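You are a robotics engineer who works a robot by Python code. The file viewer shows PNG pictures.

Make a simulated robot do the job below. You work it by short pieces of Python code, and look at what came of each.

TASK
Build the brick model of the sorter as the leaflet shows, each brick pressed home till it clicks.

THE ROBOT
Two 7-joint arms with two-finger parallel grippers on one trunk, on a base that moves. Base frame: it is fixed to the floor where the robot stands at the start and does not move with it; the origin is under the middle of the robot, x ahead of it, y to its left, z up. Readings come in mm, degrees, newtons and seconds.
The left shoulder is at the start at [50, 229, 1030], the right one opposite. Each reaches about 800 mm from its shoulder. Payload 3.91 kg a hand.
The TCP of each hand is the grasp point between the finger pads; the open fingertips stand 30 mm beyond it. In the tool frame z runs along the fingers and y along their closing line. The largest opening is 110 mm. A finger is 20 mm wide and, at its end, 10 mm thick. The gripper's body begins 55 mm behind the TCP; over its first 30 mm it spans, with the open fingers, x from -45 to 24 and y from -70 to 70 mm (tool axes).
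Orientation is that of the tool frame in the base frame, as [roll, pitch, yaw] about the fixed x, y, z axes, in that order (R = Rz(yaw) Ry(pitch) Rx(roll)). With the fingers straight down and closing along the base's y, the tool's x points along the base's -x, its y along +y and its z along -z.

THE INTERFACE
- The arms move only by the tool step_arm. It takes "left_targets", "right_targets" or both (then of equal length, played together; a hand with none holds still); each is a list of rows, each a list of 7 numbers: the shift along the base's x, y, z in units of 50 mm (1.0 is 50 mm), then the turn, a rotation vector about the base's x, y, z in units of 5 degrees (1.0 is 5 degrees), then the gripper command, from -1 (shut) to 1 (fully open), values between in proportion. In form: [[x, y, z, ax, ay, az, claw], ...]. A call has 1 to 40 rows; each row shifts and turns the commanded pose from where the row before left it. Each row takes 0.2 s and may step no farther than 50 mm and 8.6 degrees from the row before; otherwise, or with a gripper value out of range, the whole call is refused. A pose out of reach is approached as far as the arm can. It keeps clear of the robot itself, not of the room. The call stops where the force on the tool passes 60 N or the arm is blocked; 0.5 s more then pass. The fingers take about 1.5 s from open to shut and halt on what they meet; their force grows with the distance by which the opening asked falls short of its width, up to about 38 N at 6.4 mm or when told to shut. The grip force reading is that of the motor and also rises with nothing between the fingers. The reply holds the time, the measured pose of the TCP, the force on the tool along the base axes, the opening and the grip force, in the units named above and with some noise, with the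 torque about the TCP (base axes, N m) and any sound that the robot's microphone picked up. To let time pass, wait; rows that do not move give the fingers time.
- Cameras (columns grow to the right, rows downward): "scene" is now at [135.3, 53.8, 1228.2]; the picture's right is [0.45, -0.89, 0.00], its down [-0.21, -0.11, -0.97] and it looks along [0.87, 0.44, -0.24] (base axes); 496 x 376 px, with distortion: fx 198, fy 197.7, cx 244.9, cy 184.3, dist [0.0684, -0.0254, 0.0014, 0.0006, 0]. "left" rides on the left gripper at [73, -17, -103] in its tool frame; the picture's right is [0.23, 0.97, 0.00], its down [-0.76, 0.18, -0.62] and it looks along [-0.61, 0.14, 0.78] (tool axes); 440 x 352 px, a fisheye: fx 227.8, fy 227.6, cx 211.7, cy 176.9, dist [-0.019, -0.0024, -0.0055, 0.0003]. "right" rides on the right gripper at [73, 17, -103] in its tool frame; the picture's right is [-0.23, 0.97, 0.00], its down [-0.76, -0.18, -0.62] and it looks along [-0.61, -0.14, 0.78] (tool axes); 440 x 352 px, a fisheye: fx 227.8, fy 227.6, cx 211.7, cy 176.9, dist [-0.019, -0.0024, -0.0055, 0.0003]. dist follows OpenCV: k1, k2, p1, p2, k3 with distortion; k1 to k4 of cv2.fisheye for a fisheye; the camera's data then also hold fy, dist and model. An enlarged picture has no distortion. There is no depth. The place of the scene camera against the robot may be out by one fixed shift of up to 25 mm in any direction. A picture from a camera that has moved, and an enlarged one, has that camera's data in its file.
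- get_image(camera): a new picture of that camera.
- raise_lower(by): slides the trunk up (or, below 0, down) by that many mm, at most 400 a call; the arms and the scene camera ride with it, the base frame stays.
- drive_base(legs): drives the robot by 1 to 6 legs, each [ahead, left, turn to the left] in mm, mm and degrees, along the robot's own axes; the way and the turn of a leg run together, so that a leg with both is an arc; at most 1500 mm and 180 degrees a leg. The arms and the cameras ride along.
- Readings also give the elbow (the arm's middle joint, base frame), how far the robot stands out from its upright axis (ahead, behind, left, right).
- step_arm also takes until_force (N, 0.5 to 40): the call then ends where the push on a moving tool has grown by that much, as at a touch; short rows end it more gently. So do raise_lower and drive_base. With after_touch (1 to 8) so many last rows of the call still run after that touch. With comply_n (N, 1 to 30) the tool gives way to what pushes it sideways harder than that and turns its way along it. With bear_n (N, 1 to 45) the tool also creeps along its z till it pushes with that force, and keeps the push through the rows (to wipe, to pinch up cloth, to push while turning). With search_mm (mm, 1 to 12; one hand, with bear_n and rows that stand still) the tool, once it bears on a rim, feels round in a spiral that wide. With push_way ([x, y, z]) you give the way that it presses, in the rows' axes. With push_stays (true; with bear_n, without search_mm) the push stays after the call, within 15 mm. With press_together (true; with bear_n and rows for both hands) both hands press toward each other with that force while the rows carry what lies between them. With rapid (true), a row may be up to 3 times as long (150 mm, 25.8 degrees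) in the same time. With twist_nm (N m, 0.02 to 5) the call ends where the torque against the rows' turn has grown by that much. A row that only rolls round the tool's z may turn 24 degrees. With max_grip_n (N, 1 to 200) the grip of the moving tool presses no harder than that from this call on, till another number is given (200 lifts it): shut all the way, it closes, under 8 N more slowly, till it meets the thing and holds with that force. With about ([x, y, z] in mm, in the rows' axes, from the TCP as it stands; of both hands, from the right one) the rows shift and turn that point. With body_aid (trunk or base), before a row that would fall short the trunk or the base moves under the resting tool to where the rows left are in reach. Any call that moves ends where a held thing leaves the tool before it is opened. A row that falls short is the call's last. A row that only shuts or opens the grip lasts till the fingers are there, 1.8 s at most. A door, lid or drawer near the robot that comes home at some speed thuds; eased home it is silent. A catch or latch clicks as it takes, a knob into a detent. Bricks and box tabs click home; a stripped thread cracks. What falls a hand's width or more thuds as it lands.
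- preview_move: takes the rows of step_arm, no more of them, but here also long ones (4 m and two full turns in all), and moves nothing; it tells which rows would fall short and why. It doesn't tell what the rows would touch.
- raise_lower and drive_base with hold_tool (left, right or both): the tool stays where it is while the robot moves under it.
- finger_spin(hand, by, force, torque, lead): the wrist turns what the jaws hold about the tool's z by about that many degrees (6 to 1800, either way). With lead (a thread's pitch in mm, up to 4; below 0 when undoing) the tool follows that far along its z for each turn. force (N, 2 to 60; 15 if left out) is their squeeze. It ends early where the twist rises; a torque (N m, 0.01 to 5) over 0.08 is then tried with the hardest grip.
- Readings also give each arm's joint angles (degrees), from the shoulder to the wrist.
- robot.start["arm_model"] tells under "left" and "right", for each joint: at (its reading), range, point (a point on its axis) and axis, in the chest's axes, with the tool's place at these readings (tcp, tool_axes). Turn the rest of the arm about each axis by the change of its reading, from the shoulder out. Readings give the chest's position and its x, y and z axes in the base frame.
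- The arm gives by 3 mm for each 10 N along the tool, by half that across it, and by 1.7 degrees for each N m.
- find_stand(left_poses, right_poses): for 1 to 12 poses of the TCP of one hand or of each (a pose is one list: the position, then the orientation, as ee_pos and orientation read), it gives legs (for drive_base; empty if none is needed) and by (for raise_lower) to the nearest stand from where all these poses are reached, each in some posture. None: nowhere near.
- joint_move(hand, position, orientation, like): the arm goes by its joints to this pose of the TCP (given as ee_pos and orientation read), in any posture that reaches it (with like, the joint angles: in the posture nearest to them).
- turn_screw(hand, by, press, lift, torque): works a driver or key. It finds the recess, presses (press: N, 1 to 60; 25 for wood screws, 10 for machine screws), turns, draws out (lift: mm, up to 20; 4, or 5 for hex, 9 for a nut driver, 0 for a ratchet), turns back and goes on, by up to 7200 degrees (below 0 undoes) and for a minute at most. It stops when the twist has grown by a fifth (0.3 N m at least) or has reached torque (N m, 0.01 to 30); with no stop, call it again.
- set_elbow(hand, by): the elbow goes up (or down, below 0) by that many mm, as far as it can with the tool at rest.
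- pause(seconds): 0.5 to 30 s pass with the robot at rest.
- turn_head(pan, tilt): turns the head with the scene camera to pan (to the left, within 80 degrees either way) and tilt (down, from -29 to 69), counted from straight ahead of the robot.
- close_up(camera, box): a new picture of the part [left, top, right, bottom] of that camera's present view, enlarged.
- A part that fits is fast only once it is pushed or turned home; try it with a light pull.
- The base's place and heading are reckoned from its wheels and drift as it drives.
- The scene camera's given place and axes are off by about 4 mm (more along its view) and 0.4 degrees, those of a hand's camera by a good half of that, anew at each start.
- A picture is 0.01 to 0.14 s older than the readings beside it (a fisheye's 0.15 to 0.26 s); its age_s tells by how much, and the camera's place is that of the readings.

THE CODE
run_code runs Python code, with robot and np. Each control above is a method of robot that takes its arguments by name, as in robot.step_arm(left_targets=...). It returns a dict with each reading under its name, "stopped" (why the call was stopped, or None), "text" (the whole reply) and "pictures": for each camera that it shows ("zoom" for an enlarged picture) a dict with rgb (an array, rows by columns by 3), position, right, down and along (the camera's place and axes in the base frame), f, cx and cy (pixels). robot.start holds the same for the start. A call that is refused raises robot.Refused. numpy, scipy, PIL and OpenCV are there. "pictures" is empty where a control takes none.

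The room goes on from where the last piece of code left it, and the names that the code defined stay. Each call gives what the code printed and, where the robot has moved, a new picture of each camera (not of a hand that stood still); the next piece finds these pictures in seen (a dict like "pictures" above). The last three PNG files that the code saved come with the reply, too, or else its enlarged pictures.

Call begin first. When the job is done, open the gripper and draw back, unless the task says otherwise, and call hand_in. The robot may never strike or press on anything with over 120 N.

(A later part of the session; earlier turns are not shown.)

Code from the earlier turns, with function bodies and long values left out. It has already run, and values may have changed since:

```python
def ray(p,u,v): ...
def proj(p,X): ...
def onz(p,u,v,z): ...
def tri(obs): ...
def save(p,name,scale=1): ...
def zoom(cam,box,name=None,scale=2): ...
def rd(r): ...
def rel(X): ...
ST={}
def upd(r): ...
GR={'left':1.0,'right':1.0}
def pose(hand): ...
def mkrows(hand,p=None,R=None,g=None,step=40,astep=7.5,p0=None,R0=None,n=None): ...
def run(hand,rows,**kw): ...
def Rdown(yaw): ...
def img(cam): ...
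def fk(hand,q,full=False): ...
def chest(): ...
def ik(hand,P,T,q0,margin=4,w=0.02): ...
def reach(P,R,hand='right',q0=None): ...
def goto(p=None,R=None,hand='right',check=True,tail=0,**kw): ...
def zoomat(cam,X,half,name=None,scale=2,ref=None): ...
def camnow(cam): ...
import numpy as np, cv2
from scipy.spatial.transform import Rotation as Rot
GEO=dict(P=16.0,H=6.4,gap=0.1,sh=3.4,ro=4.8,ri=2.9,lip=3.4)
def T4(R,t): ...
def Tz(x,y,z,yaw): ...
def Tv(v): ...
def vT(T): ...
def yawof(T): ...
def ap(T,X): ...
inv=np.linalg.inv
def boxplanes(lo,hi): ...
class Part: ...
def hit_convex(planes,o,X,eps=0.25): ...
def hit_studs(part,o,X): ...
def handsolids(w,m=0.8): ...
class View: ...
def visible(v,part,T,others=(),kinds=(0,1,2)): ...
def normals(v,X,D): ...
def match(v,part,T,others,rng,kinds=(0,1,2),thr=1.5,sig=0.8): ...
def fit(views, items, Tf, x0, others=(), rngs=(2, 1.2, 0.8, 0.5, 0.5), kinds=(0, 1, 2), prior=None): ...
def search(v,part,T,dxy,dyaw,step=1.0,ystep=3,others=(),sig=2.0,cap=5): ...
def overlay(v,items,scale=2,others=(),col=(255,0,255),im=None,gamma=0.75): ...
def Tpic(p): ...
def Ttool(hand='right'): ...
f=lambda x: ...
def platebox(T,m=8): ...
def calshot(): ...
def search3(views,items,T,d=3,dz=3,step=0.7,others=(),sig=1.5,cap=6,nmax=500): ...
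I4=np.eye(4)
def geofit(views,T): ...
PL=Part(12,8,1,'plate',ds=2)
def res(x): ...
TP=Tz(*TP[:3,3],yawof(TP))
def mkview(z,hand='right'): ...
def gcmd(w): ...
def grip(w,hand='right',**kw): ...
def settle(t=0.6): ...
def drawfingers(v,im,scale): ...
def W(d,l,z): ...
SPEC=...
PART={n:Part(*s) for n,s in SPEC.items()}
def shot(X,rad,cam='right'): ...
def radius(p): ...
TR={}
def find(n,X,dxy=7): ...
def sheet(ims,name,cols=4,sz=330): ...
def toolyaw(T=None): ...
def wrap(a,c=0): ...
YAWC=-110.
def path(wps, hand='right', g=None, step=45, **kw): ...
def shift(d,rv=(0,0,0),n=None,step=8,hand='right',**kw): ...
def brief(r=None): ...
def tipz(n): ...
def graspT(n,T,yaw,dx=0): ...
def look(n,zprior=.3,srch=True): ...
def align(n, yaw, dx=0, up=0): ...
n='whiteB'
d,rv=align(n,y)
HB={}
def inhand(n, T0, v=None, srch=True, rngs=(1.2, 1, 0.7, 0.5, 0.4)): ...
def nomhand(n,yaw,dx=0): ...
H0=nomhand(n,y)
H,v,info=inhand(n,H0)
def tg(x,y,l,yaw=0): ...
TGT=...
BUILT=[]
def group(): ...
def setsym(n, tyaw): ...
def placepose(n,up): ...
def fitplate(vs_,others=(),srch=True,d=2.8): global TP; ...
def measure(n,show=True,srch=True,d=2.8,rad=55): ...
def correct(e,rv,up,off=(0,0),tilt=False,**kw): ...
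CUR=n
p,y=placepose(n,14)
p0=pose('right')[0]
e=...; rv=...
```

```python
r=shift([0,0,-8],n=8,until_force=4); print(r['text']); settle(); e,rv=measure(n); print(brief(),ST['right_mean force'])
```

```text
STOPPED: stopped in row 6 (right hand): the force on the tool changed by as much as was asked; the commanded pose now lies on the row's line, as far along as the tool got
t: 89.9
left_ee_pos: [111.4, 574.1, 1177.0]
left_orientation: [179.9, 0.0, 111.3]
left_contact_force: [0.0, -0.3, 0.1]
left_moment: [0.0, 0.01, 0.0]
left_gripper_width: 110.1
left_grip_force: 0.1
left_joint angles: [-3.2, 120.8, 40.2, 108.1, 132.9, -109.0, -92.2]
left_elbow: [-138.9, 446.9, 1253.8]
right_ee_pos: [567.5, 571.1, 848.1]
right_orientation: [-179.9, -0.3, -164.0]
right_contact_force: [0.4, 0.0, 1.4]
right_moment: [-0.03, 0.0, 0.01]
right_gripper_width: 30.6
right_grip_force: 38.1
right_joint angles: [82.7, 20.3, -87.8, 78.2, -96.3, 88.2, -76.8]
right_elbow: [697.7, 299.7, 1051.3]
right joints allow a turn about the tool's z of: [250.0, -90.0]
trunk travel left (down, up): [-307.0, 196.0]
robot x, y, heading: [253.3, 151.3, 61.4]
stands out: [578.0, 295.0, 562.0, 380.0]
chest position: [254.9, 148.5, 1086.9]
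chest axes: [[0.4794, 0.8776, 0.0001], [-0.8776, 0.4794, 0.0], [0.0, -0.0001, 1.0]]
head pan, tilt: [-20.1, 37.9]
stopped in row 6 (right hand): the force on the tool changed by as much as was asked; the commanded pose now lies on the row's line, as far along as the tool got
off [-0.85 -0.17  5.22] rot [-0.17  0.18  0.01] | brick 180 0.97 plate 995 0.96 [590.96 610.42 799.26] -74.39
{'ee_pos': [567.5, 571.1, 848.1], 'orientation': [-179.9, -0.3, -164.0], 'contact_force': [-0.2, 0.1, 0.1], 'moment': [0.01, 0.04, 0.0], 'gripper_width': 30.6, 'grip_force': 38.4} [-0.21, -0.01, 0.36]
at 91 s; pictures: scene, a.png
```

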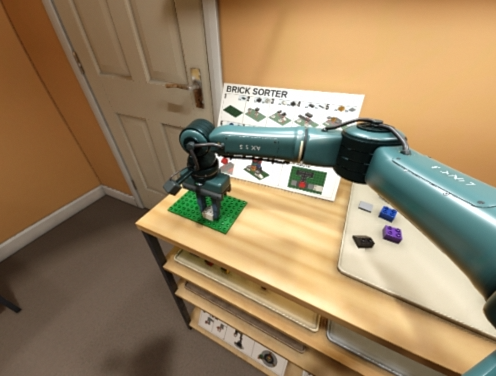

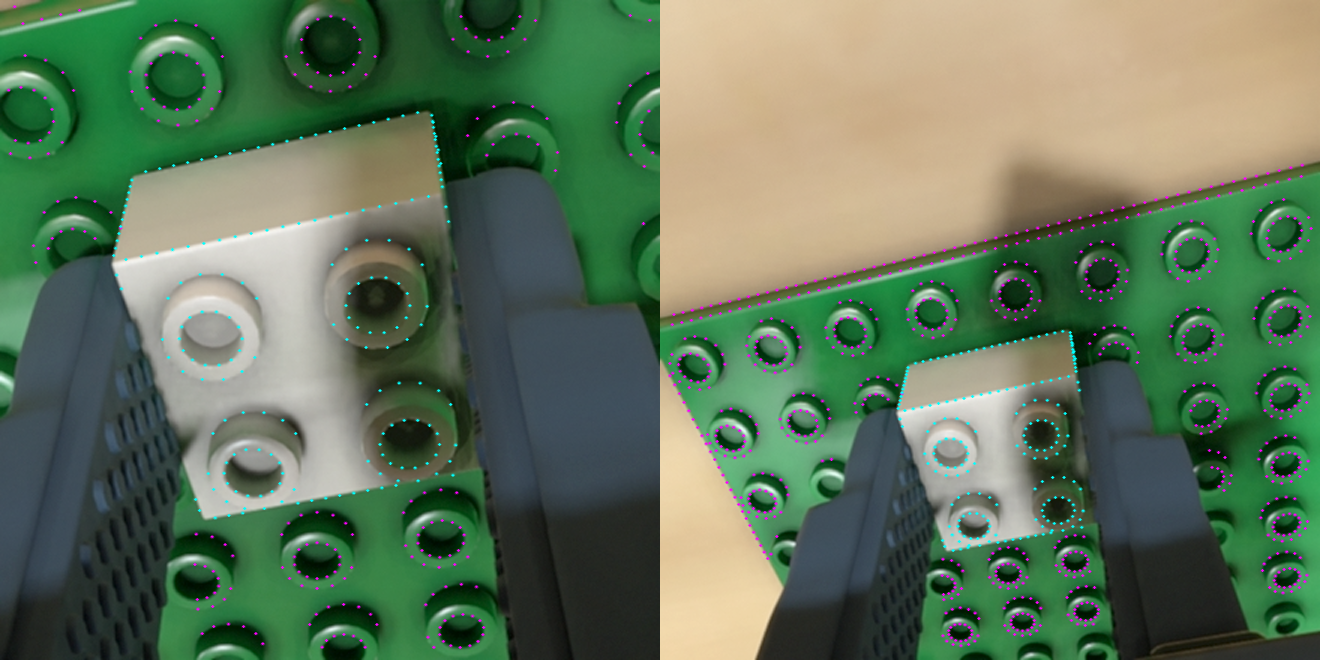

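```python
for i in range(4):
    correct(e,rv*0,6.3); settle(); e,rv=measure(n,srch=False); print(ST['right_ee_pos'],ST['right_mean force'],ST['right_joint angles'])
    if np.hypot(*e[:2])<.35: break
```

```text
off [-0.84 -0.09  6.24] rot [-0.15  0.23  0.04] | brick 182 0.96 plate 985 0.98 [591.74 610.06 799.26] -74.35
[569.5, 570.5, 850.2] [-0.15, -0.17, -0.01] [82.8, 20.3, -87.7, 78.2, -96.3, 88.3, -76.8]
off [0.9  0.21 6.55] rot [ 0.25  0.98 -0.7 ] | brick 182 0.97 plate 688 0.64 [591.48 610.4  798.64] -73.75
[568.9, 569.1, 849.6] [0.09, 0.01, 0.19] [82.8, 20.5, -87.7, 78.6, -96.3, 88.4, -76.5]
off [-0.4  -1.06  6.2 ] rot [-0.18  0.21  0.01] | brick 182 0.96 plate 978 0.97 [591.47 611.19 799.05] -74.27
[568.2, 570.2, 850.2] [-0.25, 0.01, 0.09] [82.8, 20.3, -87.7, 78.5, -96.3, 88.3, -76.6]
off [1.67 0.18 6.74] rot [0.24 0.47 0.06] | brick 183 0.97 plate 627 0.74 [591.82 611.57 798.58] -74.43
[569.0, 570.0, 849.2] [0.01, 0.02, -0.15] [82.8, 20.5, -87.7, 78.4, -96.3, 88.3, -76.7]
at 95 s; pictures: scene, a.png
```

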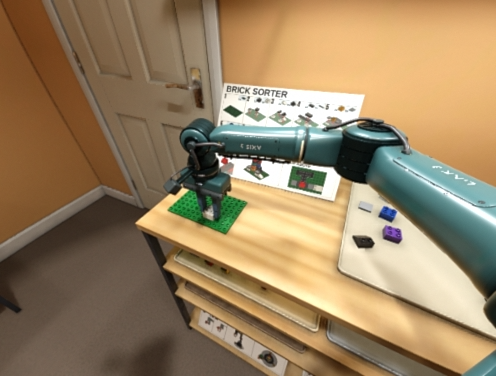

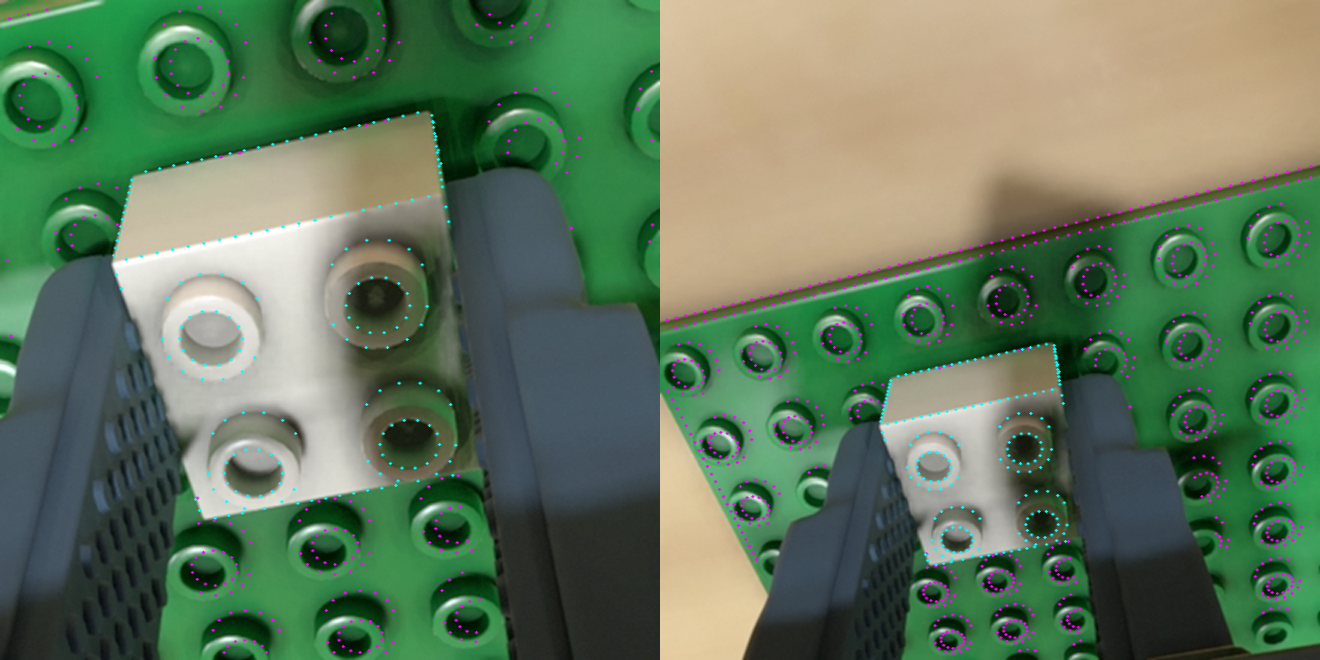

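```python
e,rv=measure(n)
for i in range(4):
    if np.hypot(*e[:2])<.45: break
    correct(e,rv*0,6.3); settle(); e,rv=measure(n); print(ST['right_joint angles'])
```

```text
off [0.07 0.31 6.19] rot [-0.13  0.19  0.02] | brick 182 0.97 plate 1003 0.97 [592.14 610.12 799.49] -74.35
at 95 s; pictures: a.png
```

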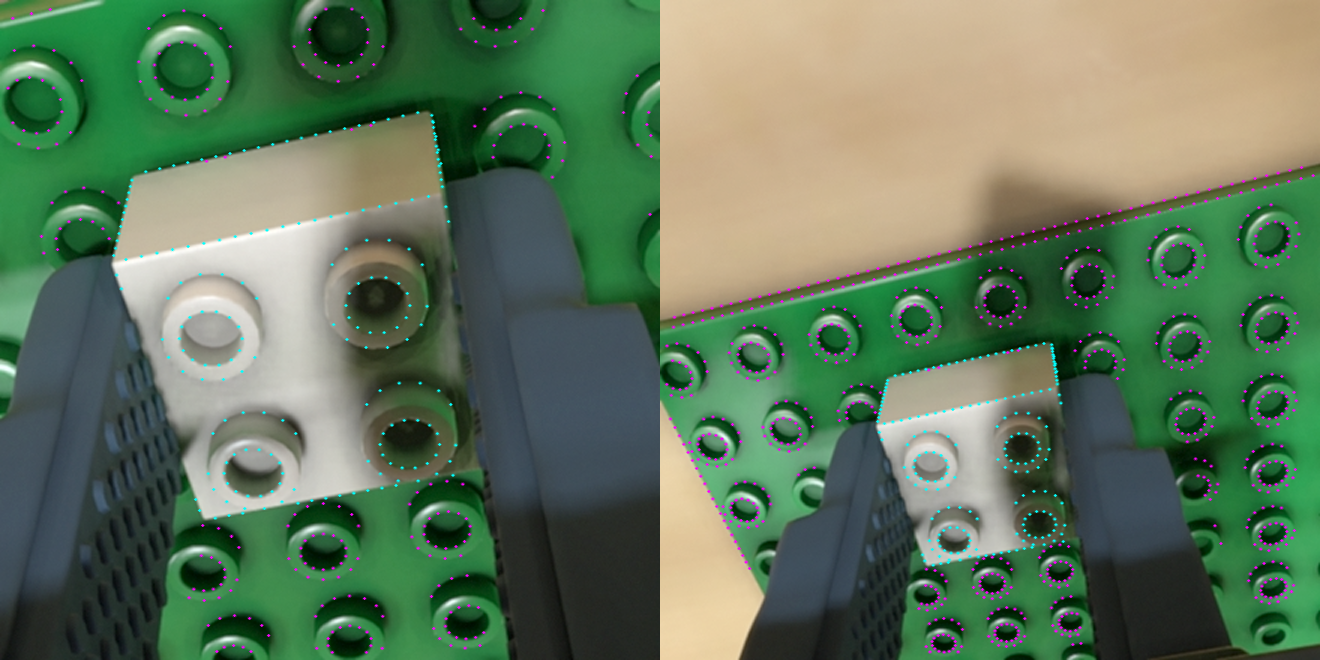

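```python
def extra(r): return [l for l in r['text'].split('\n') if not l.startswith(('left','right_','right joints','t:','trunk','robot x','stands','chest','head'))]
for i in range(7):
    r=shift([0,0,-2],n=2); ex=extra(r); r2=settle(.5); print(ST['right_ee_pos'],ST['right_mean force'],ST['right_moment'],ex,extra(r2))
    if ST['right_mean force'][2]>22 or any('click' in s for s in ex): break
e,rv=measure(n)
```

```text
[569.4, 569.6, 848.4] [-0.51, 0.7, 2.76] [-0.01, 0.03, 0.0] [] []
[569.3, 569.6, 848.4] [1.84, 0.49, 7.91] [-0.07, -0.01, 0.02] [] []
[569.2, 569.6, 848.4] [2.09, -0.23, 9.45] [-0.13, 0.01, 0.03] [] []
[569.3, 569.7, 848.4] [1.16, -1.6, 13.04] [-0.2, 0.06, 0.01] [] []
[569.3, 569.7, 848.4] [0.76, -2.2, 16.63] [-0.24, 0.12, 0.04] [] []
[569.3, 569.8, 848.3] [1.23, -3.06, 22.34] [-0.34, 0.08, 0.01] [] []
off [0.35 0.37 5.06] rot [-0.37  0.12 -0.02] | brick 184 0.97 plate 997 0.96 [592.37 610.53 799.62] -74.4
at 101 s; pictures: scene, a.png
```

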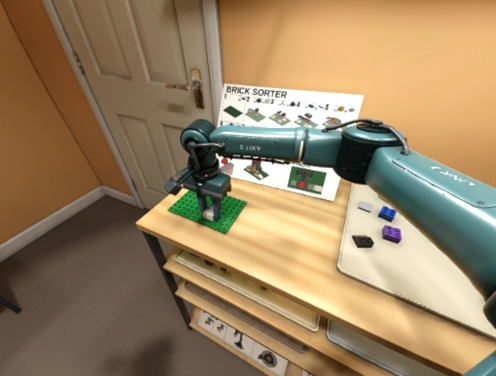

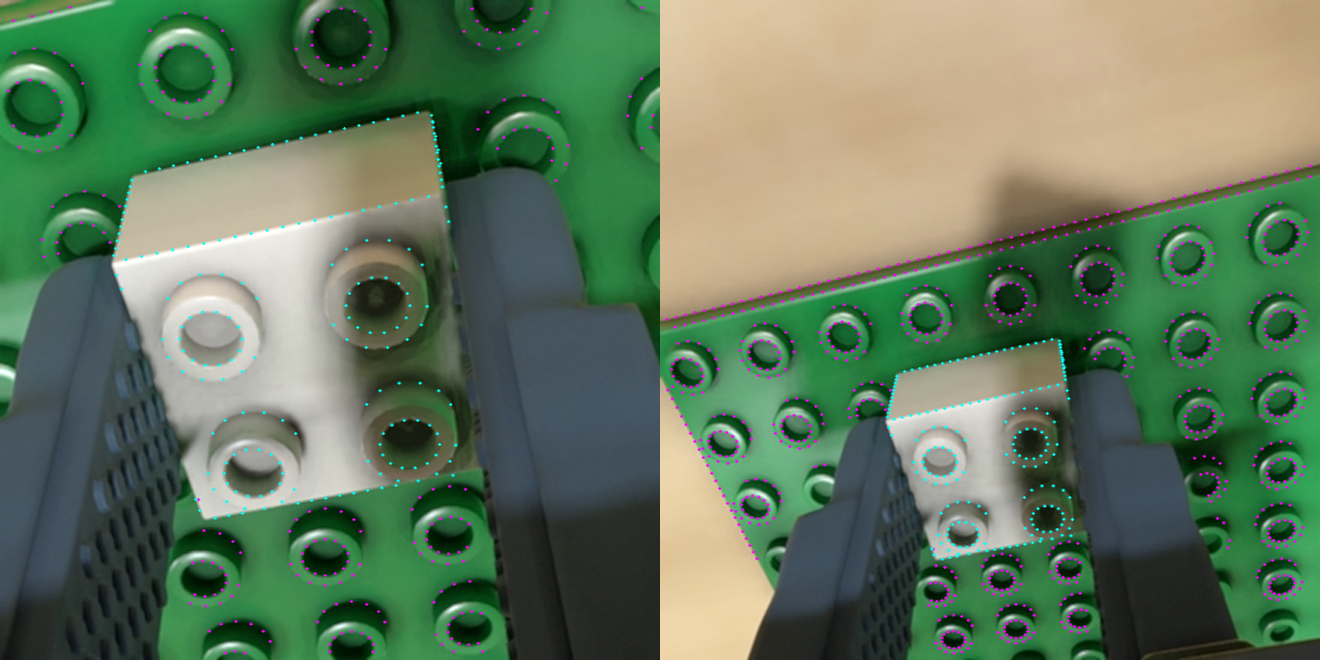

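```python
for i in range(4):
    r=shift([0,0,-2],n=2); ex=extra(r); r2=settle(.5); print(ST['right_ee_pos'],ST['right_mean force'],ST['right_moment'],ex,extra(r2))
    if ST['right_mean force'][2]>33 or any('click' in s for s in ex): break
e,rv=measure(n); print(vT(inv(H0)@HB[n]))
```

```text
[569.3, 569.9, 848.3] [1.42, -3.42, 24.27] [-0.33, 0.08, 0.0] [] []
[569.2, 569.9, 848.3] [1.94, -3.66, 26.19] [-0.38, 0.1, 0.01] [] []
[569.2, 570.0, 848.3] [1.38, -4.14, 28.92] [-0.42, 0.06, 0.05] [] []
[568.3, 569.9, 842.8] [1.47, -5.65, 31.83] [-0.34, 0.06, 0.01] [] ['heard: click']
off [0.27 0.36 5.  ] rot [-0.37 -0.18  0.11] | brick 181 0.97 plate 1004 0.97 [590.97 610.34 795.02] -74.29
[ 0.95  0.22  0.23 -0.45 -0.32 -0.33]
at 105 s; pictures: scene, right, a.png
```

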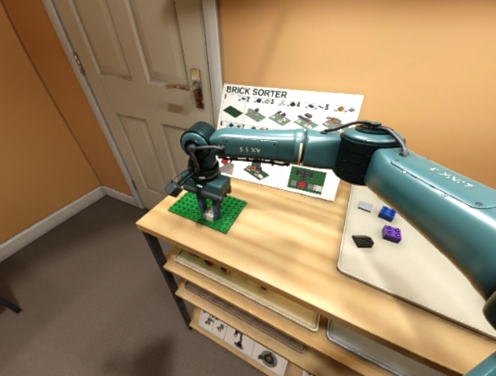

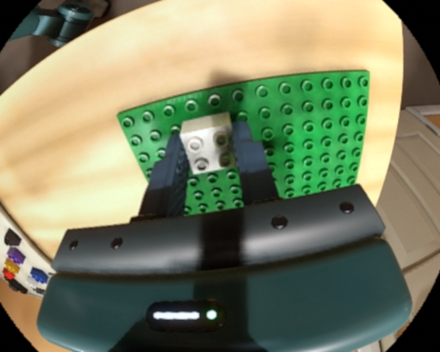

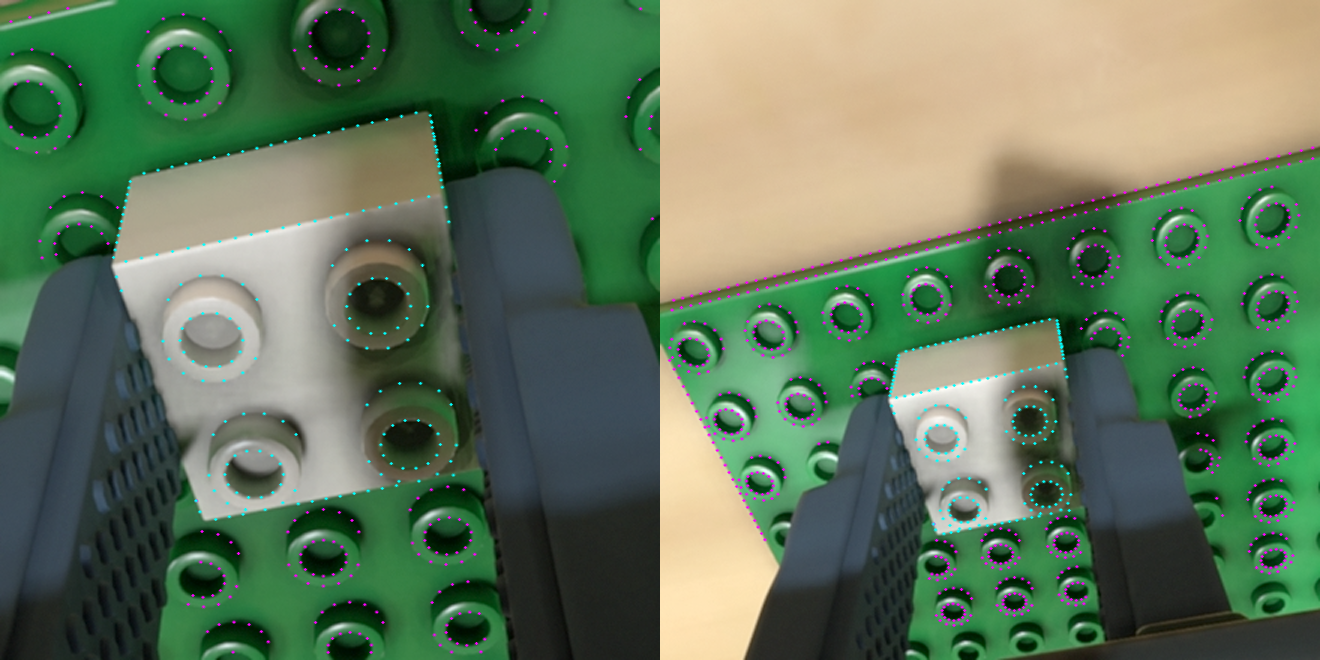

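```python
settle(); print(ST['right_mean force']); e,rv=measure(n,d=5.5)
def unload():
    for i in range(6):
        fz=ST['right_mean force'][2]
        if fz<4: break
        shift([0,0,min(fz*.33,8)],n=2); settle(.5)
    print('unloaded',ST['right_mean force'],ST['right_ee_pos'])
unload(); e,rv=measure(n)
```

```text
[0.57, -3.88, 25.27]
off [-0.06 -0.29  0.66] rot [ 0.09 -0.16  0.03] | brick 177 0.98 plate 929 0.96 [591.79 610.19 799.86] -74.25
unloaded [-0.41, 0.66, 2.15] [569.3, 568.3, 843.7]
off [-0.12 -0.3   0.85] rot [ 0.07 -0.06 -0.02] | brick 182 0.96 plate 927 0.96 [592.26 609.68 799.84] -74.22
at 109 s; pictures: scene, a.png
```

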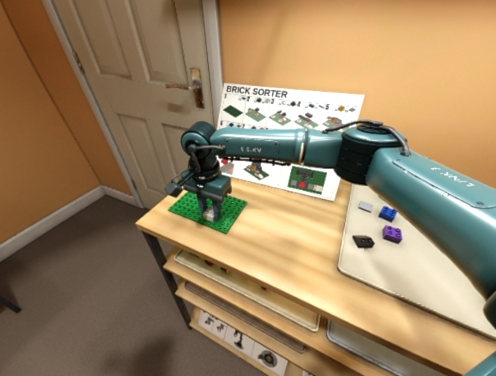

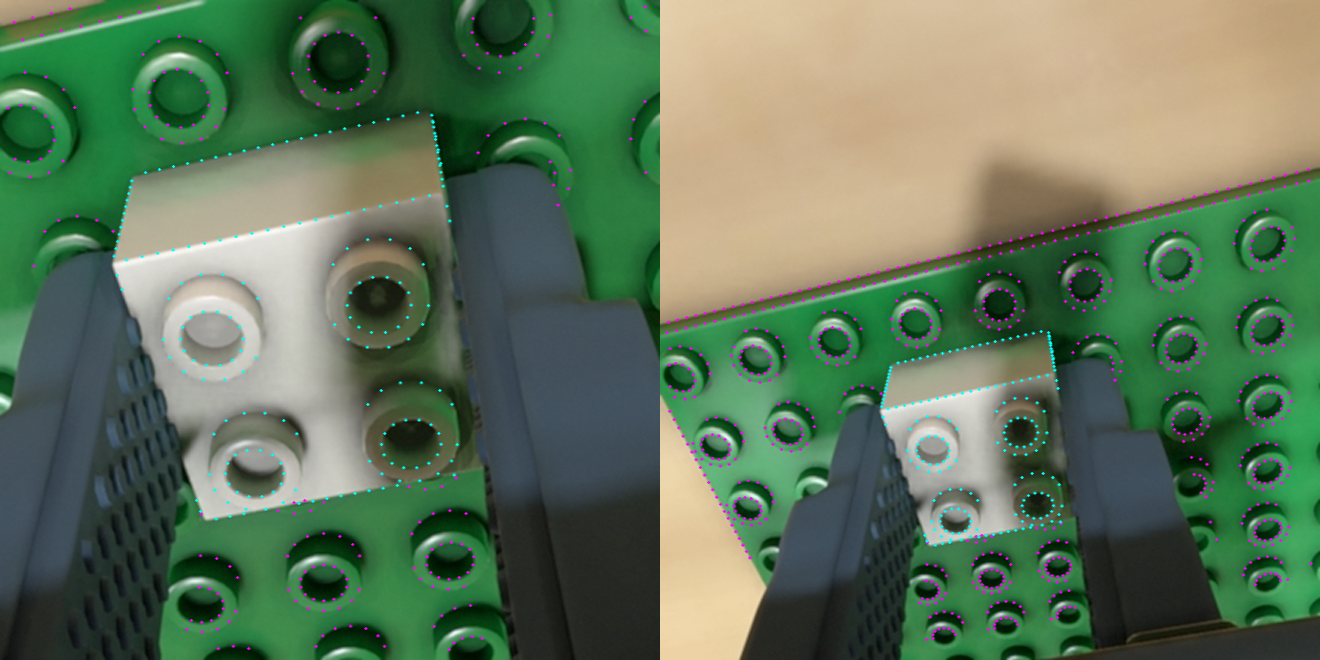

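```python
GEO.update(gap=.2); PART={k:Part(*s) for k,s in SPEC.items()}; PL=Part(12,8,1,'plate',ds=2)
e,rv=measure(n,show=False)
r=grip(42); print(extra(r)); r=shift([0,0,45],step=12); print(extra(r)); settle(); BUILT.append(n)
def check(n,name='a.png',rad=None):
    p=PART[n]; v=shot(ap(TP@TGT[n],np.array([0,0,p.h/2])),rad or radius(p)+16)
    v2=shot(ap(TP@TGT[n],np.array([0,0,0])),75); v2.T=v.T; v2.Ttool=v.Ttool
    T,i2=fitplate([v,v2]); oth=[(PL,T)]+[(PART[k],T@TGT[k]) for k in BUILT if k!=n]
    x,info=fit([v],[(p,I4)],lambda x:T@TGT[n]@Tz(*x),np.zeros(4),others=oth,rngs=(1,.7,.5,.4))
    print('check',n,x,info,'plate',TP[:3,3],round(yawof(TP),2),i2)
    G=[(q,T@t) for q,t in group()]
    save(np.hstack([overlay(v,[],1.5),overlay(v2,G,1.5)]),name)
check(n)
```

```text
off [-0.05  0.02  0.33] rot [ 0.13 -0.02  0.06] | brick 181 0.96 plate 935 0.96 [592.29 609.72 799.81] -74.21
[]
[]
check whiteB [-0.04  0.04  0.32  0.06] {'n': 247, 'inl': 0.98, 'med': 0.059} plate [593.16 609.57 799.8 ] -74.22 {'n': 2702, 'inl': 0.9, 'med': 0.101}
at 112 s; pictures: scene, right, a.png
```

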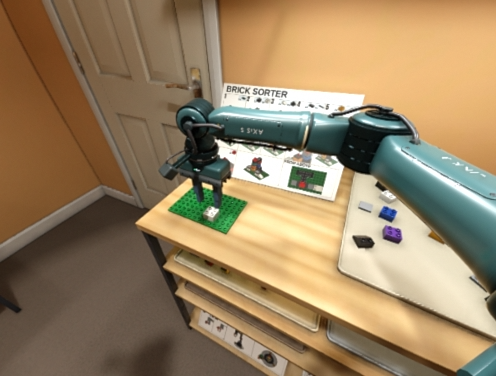

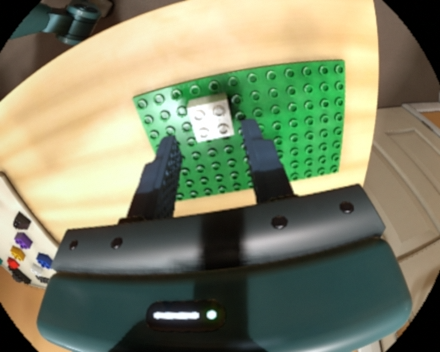

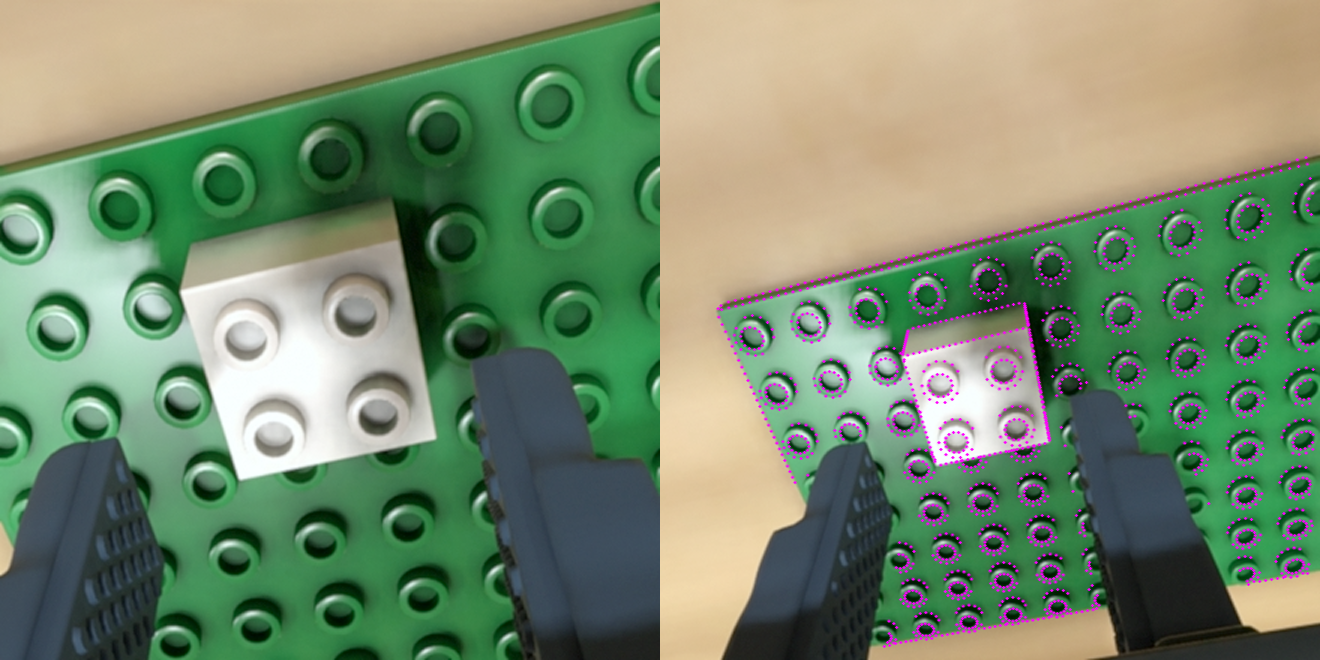

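```python
RIM=[(W(884,-202,0),W(462,-181,0)),(W(462,-181,0),W(440,-640,0)),(W(440,-640,0),W(862,-671,0)),(W(862,-671,0),W(884,-202,0))]
def boxdist(T,a,b,X):
    L=np.abs(ap(inv(T),X))[:,:2]-[a,b]; return np.linalg.norm(np.maximum(L,0),axis=1).min()
def fingerpts(T,w):
    P=[(x,sg*y,30) for sg in(1,-1) for x in np.linspace(-10,10,9) for y in np.linspace(w/2,w/2+11,4)]
    return ap(T,np.array(P,float))
def clear(n,yaw,dx=0,w=44):
    p,y=graspT(n,TR[n],yaw,dx); X=fingerpts(T4(Rdown(y),p),w)
    db=min((boxdist(TR[k],PART[k].a,PART[k].b,X),k) for k in TR if k!=n)
    dr=min((((X[:,:2]-a[:2])@np.array([(b-a)[1],-(b-a)[0]]))/np.linalg.norm(b-a)).min() for a,b in RIM)
    q,e=reach(p,Rdown(y),q0=np.array([90,100,-90,90,-90,88,np.clip(-110-y,-160,160)]))
    return round(y),round(db[0],1),db[1],round(dr,1),'ik',round(e,1),q[[3,6]].round()
for k in TR:
    if k in('purple','bslopeA'): continue
    y0=yawof(TR[k]); print(k,rel(TR[k][:3,3])[:2].round())
    for a in ([0,180] if PART[k].kind=='slope' or PART[k].nx>2 else [0,90,180,270]):
        y=wrap(y0+a,-110)
        if -200<y<60 or PART[k].nx>2 or PART[k].kind=='slope': print('    ',clear(k,y))
```

```text
blue [ 685. -286.]
     (0, np.float64(0.0), 'tileA', np.float64(-405.0), 'ik', np.float64(0.0), array([  96., -112.]))
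     (-180, np.float64(0.0), 'tileA', np.float64(-405.0), 'ik', np.float64(0.0), array([96., 67.]))
     (-90, np.float64(21.5), 'purple', np.float64(-387.3), 'ik', np.float64(0.0), array([ 96., -22.]))
tileA [ 700. -239.]
     (8, np.float64(0.2), 'blue', np.float64(-452.9), 'ik', np.float64(0.0), array([  91., -117.]))
     (-172, np.float64(0.2), 'blue', np.float64(-452.9), 'ik', np.float64(0.0), array([91., 63.]))
     (-82, np.float64(21.7), 'blue', np.float64(-431.8), 'ik', np.float64(0.0), array([ 91., -27.]))
yellow [ 662. -391.]
     (-10, np.float64(33.7), 'wslope', np.float64(-298.7), 'ik', np.float64(0.0), array([ 100., -115.]))
     (-190, np.float64(33.7), 'wslope', np.float64(-298.7), 'ik', np.float64(0.0), array([100.,  65.]))
     (-100, np.float64(20.5), 'wslope', np.float64(-285.9), 'ik', np.float64(0.0), array([100., -25.]))
gplate [ 565. -444.]
     (-30, np.float64(4.4), 'black24', np.float64(-337.5), 'ik', np.float64(0.0), array([118., -97.]))
     (-120, np.float64(11.6), 'black24', np.float64(-338.3), 'ik', np.float64(0.0), array([117.,  -7.]))
black24 [ 497. -455.]
     (24, np.float64(40.3), 'gplate', np.float64(-390.6), 'ik', np.float64(0.0), array([ 130., -152.]))
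     (-156, np.float64(40.3), 'gplate', np.float64(-390.6), 'ik', np.float64(0.0), array([130.,  28.]))
red [ 472. -558.]
     (1, np.float64(49.0), 'black24', np.float64(-411.6), 'ik', np.float64(0.1), array([ 119., -162.]))
     (-179, np.float64(49.0), 'black24', np.float64(-411.6), 'ik', np.float64(0.1), array([119.,  19.]))
     (-89, np.float64(35.8), 'bslopeB', np.float64(-428.8), 'ik', np.float64(0.1), array([119., -71.]))
bplate [ 597. -518.]
     (-18, np.float64(19.2), 'orange', np.float64(-363.6), 'ik', np.float64(0.0), array([ 102., -125.]))
     (-198, np.float64(19.2), 'orange', np.float64(-363.6), 'ik', np.float64(0.0), array([102.,  55.]))
     (-108, np.float64(25.6), 'orange', np.float64(-356.0), 'ik', np.float64(0.0), array([102., -35.]))
bslopeB [ 547. -603.]
     (-3, np.float64(16.5), 'orange', np.float64(-451.9), 'ik', np.float64(0.0), array([  99., -155.]))
     (-183, np.float64(16.5), 'orange', np.float64(-451.9), 'ik', np.float64(0.0), array([99., 25.]))
orange [ 600. -586.]
     (16, np.float64(13.1), 'bplate', np.float64(-431.4), 'ik', np.float64(9.5), array([  93., -168.]))
     (-164, np.float64(13.1), 'bplate', np.float64(-431.4), 'ik', np.float64(0.0), array([91.,  8.]))
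     (-74, np.float64(0.0), 'bslopeB', np.float64(-409.4), 'ik', np.float64(0.0), array([ 91., -82.]))
rslope [ 716. -506.]
     (-275, np.float64(17.3), 'black26', np.float64(-332.2), 'ik', np.float64(0.0), array([ 74., 126.]))
     (-95, np.float64(17.3), 'black26', np.float64(-332.2), 'ik', np.float64(0.0), array([ 74., -54.]))
whiteA [ 764. -295.]
     (-23, np.float64(10.7), 'black22', np.float64(-400.1), 'ik', np.float64(0.0), array([  73., -103.]))
     (-113, np.float64(18.6), 'black22', np.float64(-394.7), 'ik', np.float64(0.0), array([ 72., -13.]))
black22 [ 822. -287.]
     (-33, np.float64(7.6), 'whiteA', np.float64(-410.8), 'ik', np.float64(0.0), array([  48., -105.]))
     (57, np.float64(22.0), 'whiteA', np.float64(-411.0), 'ik', np.float64(55.7), array([  70., -168.]))
     (-123, np.float64(22.0), 'whiteA', np.float64(-411.0), 'ik', np.float64(0.0), array([ 48., -15.]))
wslope [ 739. -399.]
     (-44, np.float64(20.6), 'plate28', np.float64(-319.9), 'ik', np.float64(0.0), array([ 78., -91.]))
     (-224, np.float64(20.6), 'plate28', np.float64(-319.9), 'ik', np.float64(0.0), array([78., 89.]))
plate28 [ 807. -406.]
     (-79, np.float64(9.5), 'wslope', np.float64(-389.2), 'ik', np.float64(0.0), array([ 50., -70.]))
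     (-259, np.float64(9.5), 'wslope', np.float64(-389.2), 'ik', np.float64(0.0), array([ 50., 110.]))
black26 [ 784. -565.]
     (11, np.float64(33.9), 'dgray', np.float64(-401.3), 'ik', np.float64(28.3), array([  51., -168.]))
     (-169, np.float64(33.9), 'dgray', np.float64(-401.3), 'ik', np.float64(0.1), array([32., -5.]))
dgray [ 821. -646.]
     (8, np.float64(27.1), 'black26', np.float64(-480.4), 'ik', np.float64(71.9), array([  40., -168.]))
     (-172, np.float64(27.1), 'black26', np.float64(-480.4), 'ik', np.float64(42.2), array([  8., -19.]))
     (-82, np.float64(49.0), 'black26', np.float64(-459.8), 'ik', np.float64(42.1), array([   8., -109.]))
teal [ 710. -633.]
     (-1, np.float64(28.9), 'black26', np.float64(-473.6), 'ik', np.float64(9.2), array([  55., -168.]))
     (-181, np.float64(28.9), 'black26', np.float64(-473.6), 'ik', np.float64(0.0), array([50.,  7.]))
     (-91, np.float64(8.4), 'tileB', np.float64(-457.4), 'ik', np.float64(0.0), array([ 50., -83.]))
tileB [ 651. -610.]
     (31, np.float64(17.5), 'orange', np.float64(-453.6), 'ik', np.float64(57.5), array([  90., -168.]))
     (-149, np.float64(17.5), 'orange', np.float64(-453.6), 'ik', np.float64(0.0), array([ 74., -14.]))
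     (-59, np.float64(6.5), 'orange', np.float64(-438.5), 'ik', np.float64(0.0), array([  74., -104.]))
at 112 s; pictures: none, as the robot has not moved
```

```python
RIM=[(b,a) for a,b in RIM]
def topz(): return 799.6+max([TGT[k][2,3]+PART[k].h for k in BUILT]+[6.4])+4.5
def safez(): return max(925.,topz()+37+30)
WAY=lambda z: W(560,-260,z)
def hover(n,yaw,dx=0,w=44):
    global CUR,GRASP
    CUR=n; p,y=graspT(n,TR[n],yaw,dx); GRASP=(y,dx); GR['right']=gcmd(w); print(clear(n,y,dx,w))
    p0=pose('right')[0]; y0=wrap(toolyaw(),YAWC); z=safez(); wps=[]
    if rel(p0)[1]>-100: wps=[(np.r_[p0[:2],max(z,p0[2])],None),(WAY(min(z,960)),(y0+y)/2)]
    else: wps=[(np.r_[p0[:2],max(900,p0[2])],None)]
    path(wps+[(np.r_[p[:2],915],y),(p+[0,0,30],y)]); settle()
    v=look(n); d,rv=align(n,y,dx,up=30); print('hover err',d,rv)
    save(drawfingers(v,overlay(v,[(PART[n],TR[n])],1.5),1.5),'b.png')
    assert np.abs(d).max()<6 and np.abs(rv).max()<5
def take(n,lift=45):
    y,dx=GRASP; ims=[]
    d,rv=align(n,y,dx,up=3); r=shift(d,rv,until_force=5); settle(); assert not r['stopped']
    for i in range(3):
        v=look(n,zprior=.1); d,rv=align(n,y,dx); print('  down err',d,rv,ST['right_mean force'])
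        if i and np.hypot(*d[:2])<1.1 and abs(d[2])<(.6 if PART[n].hp==1 else 1.2): break
        assert np.abs(d).max()<6
        if i<2: r=shift(d,rv,until_force=4,n=3); settle()
    ims.append(drawfingers(v,overlay(v,[(PART[n],TR[n])],1.5),1.5))
    H0=inv(v.Ttool)@TR[n]; H0[1,3]=0
    r=grip(0); settle(); print('  grip',ST['right_gripper_width'],ST['right_grip_force'],ST['right_mean force'],extra(r))
    assert 28<ST['right_gripper_width']<33
    r=shift([0,0,lift],step=12); settle(); print('  lifted',ST['right_gripper_width'],ST['right_mean force'],extra(r))
    H,v,info=inhand(n,H0); HB[n]=H; print('  in hand',H[:3,3],vT(inv(H0)@H),info); del TR[n]
    ims.append(overlay(v,[(PART[n],v.Ttool@H)],1.5)); save(np.hstack(ims),'b.png')
def carry(n,tyaw,up=15,off=(0,0)):
    setsym(n,tyaw); p,y=placepose(n,up); p=p+TP[:3,:3]@[*off,0]; assert abs(wrap(y-tyaw))<10
    p0=pose('right')[0]; y0=wrap(toolyaw(),YAWC); z=max(safez(),p[2]+10)
    path([(np.r_[p0[:2],915],None),(WAY(min(z,960)),(y0+y)/2),(W(520,0,z),y),(np.r_[p[:2],z],y),(p,y)]); settle()
    return measure(n,d=4.2)
def center(n,e,rv,up=7,off=(0,0),tol=.5,it=8):
    for i in range(it):
        if np.hypot(*(e[:2]-off))<tol and abs(e[2]-up)<1.6 and abs(rv[2])<(.7 if PART[n].nx<4 else .35): return e,rv
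        assert np.abs(e[:2]).max()<7
        g=1 if i==0 else .8
        e2=np.r_[off+(e[:2]-off)*g,e[2] if abs(e[2]-up)>.8 else up]
        correct(e2,rv*(abs(rv[2])>.3)*g,up,off); settle(); e,rv=measure(n)
    print('not centred'); return e,rv
n='whiteA'; hover(n,-113); take(n); e,rv=carry(n,15.6); e,rv=center(n,e,rv)
```

```text
(-113, np.float64(18.6), 'black22', np.float64(71.5), 'ik', np.float64(0.0), array([ 72., -13.]))
look whiteA [969.36 236.12 803.52] -23.2 {'n': 260, 'inl': 0.97, 'med': 0.055}
hover err [ 1.64 -0.09 -3.41] [ 0.23 -0.25 -0.27]
look whiteA [969.61 234.6  804.11] -23.2 {'n': 243, 'inl': 0.91, 'med': 0.059}
  down err [-0.41  1.33 -2.19] [-0.04  0.07 -0.27] [0.31, 0.45, -0.22]
look whiteA [969.74 235.65 803.85] -23.2 {'n': 243, 'inl': 0.89, 'med': 0.064}
  down err [0.08 0.68 0.2 ] [-0.06 -0.02  0.25] [-0.04, 0.16, 0.1]
  grip 30.4 38.1 [0.28, -0.2, 0.21] []
  lifted 30.4 [0.02, -0.13, -0.06] []
  in hand [ 0.06  0.32 37.29] [ 0.31 -0.57 -0.48 -0.56 -0.42 -0.2 ] {'n': 183, 'inl': 0.95, 'med': 0.065}
off [-1.9   1.26 14.29] rot [ 0.42  0.53 -0.05] | brick 191 0.98 plate 876 0.94 [591.64 609.74 799.51] -74.35
off [ 0.44 -0.13  7.35] rot [ 0.47  0.44 -0.08] | brick 194 0.98 plate 849 0.94 [592.7  610.97 801.08] -74.24
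at 132 s; pictures: scene, right, b.png, a.png
```

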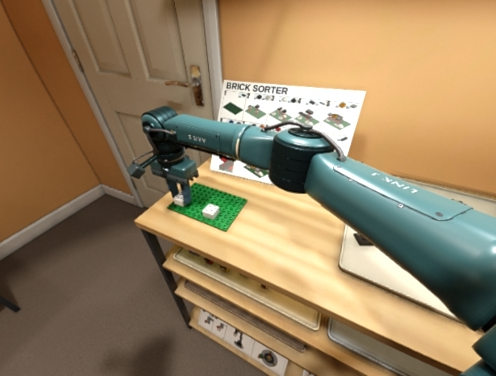

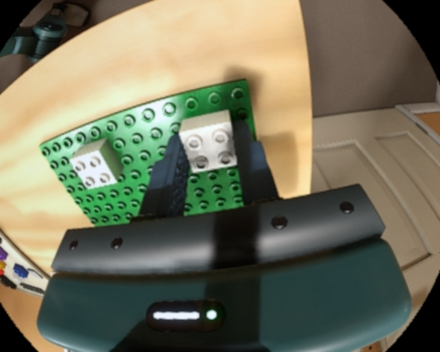

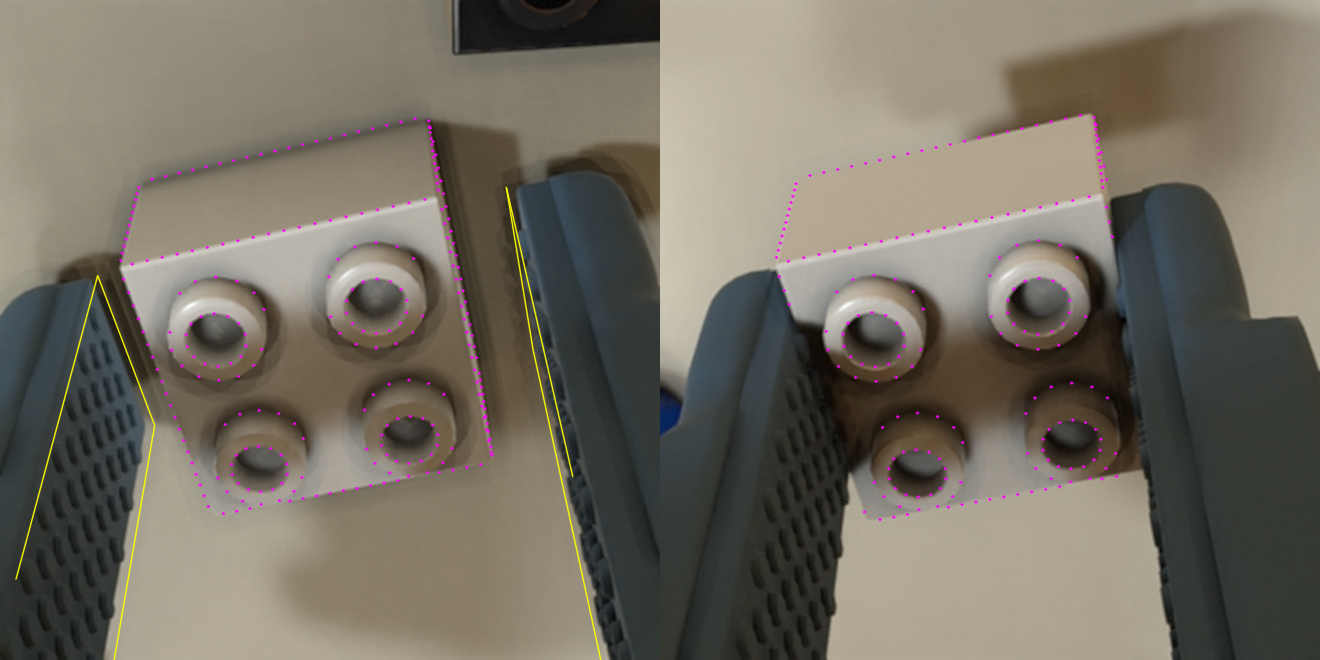

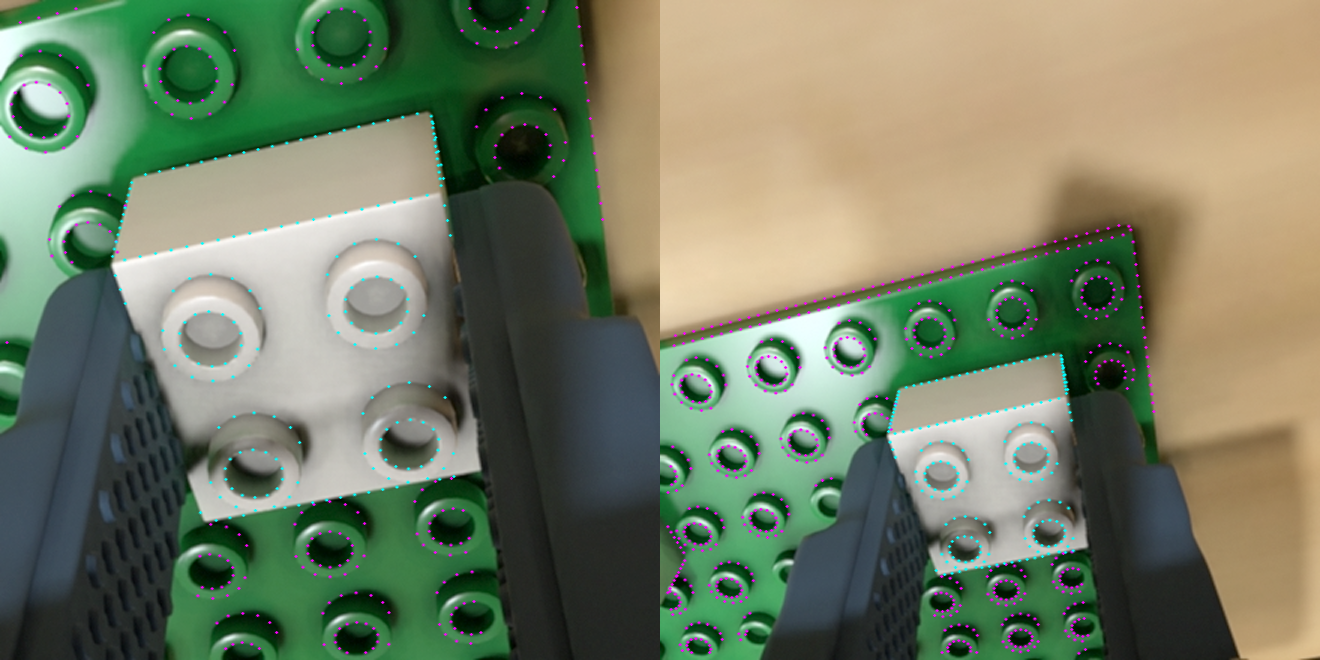

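```python
def touch(n,e):
    shift([0,0,-(e[2]-4.6)-1.2],n=3); settle()
    for i in range(4):
        if ST['right_mean force'][2]>1.8: break
        shift([0,0,-1],n=1); settle()
    e,rv=measure(n); print('touch',ST['right_mean force']); return e,rv
def press(n,fmax=46):
    clicked=False; log=[]
    for i in range(22):
        fz=ST['right_mean force'][2]
        r=shift([0,0,-(3 if fz<20 else 1.5)],n=2); ex=extra(r); r2=settle(.5); ex+=extra(r2)
        log.append(round(ST['right_mean force'][2]))
        if any('click' in s for s in ex): clicked=True
        if ex: print('  ',ex)
        if clicked or r['stopped'] or ST['right_mean force'][2]>fmax: break
    r=settle(.8); ex=extra(r)
    if any('click' in s for s in ex): clicked=True
    print('press',log,'click' if clicked else 'NO CLICK',ex,ST['right_mean force'],ST['right_moment'])
    return clicked
def seat(n,e,rv,tol=.85,fmax=46):
    for k in range(4):
        e,rv=touch(n,e)
        if np.hypot(*e[:2])<tol: break
        shift([0,0,3.5],n=2); settle(); e,rv=measure(n); e,rv=center(n,e,rv,tol=.4)
    assert np.hypot(*e[:2])<tol and e[2]<5.8
    ok=press(n,fmax); unload(); e,rv=measure(n,d=5.5 if not ok else 2.8)
    return ok and e[2]<1.3
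def release(n,w=42,up=45):
    r=grip(w); ex=extra(r); r=shift([0,0,up],step=10); ex+=extra(r); settle(); BUILT.append(n); print('released',ex); check(n)
if seat(n,e,rv): release(n)
```

```text
off [ 1.88 -0.31  4.18] rot [ 0.44  0.52 -0.08] | brick 194 0.98 plate 778 0.95 [591.96 609.68 800.27] -74.29
touch [-0.12, -0.11, 2.03]
off [ 1.04 -0.68  7.21] rot [ 0.44  0.46 -0.12] | brick 195 0.97 plate 823 0.95 [592.76 609.78 799.24] -74.29
off [0.62 0.38 6.2 ] rot [ 0.45  0.5  -0.13] | brick 194 0.98 plate 815 0.94 [590.69 609.95 799.92] -74.29
off [-0.73  0.74  6.28] rot [ 0.45  0.53 -0.13] | brick 196 0.96 plate 838 0.95 [591.96 610.39 799.79] -74.3
off [-0.22 -0.06  6.12] rot [ 0.44  0.47 -0.16] | brick 195 0.98 plate 827 0.95 [593.36 609.88 799.66] -74.2
off [-0.1   0.11  3.49] rot [ 0.45  0.45 -0.13] | brick 193 0.97 plate 826 0.96 [592.22 610.23 799.91] -74.28
touch [0.04, 0.33, 2.35]
   ['heard: click']
press [7, 10, 13] click [] [1.07, -0.68, 12.84] [-0.08, 0.0, 0.04]
unloaded [0.29, 0.46, 2.67] [544.3, 661.8, 843.7]
off [-0.05  0.15  0.16] rot [ 0.48  0.31 -0.2 ] | brick 195 0.97 plate 815 0.95 [592.69 611.37 798.9 ] -74.18
released []
check whiteA [ 0.04  0.21  0.56 -0.35] {'n': 251, 'inl': 0.98, 'med': 0.061} plate [592.7  610.18 799.11] -74.29 {'n': 2332, 'inl': 0.87, 'med': 0.102}
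at 151 s; pictures: scene, right, a.png
```

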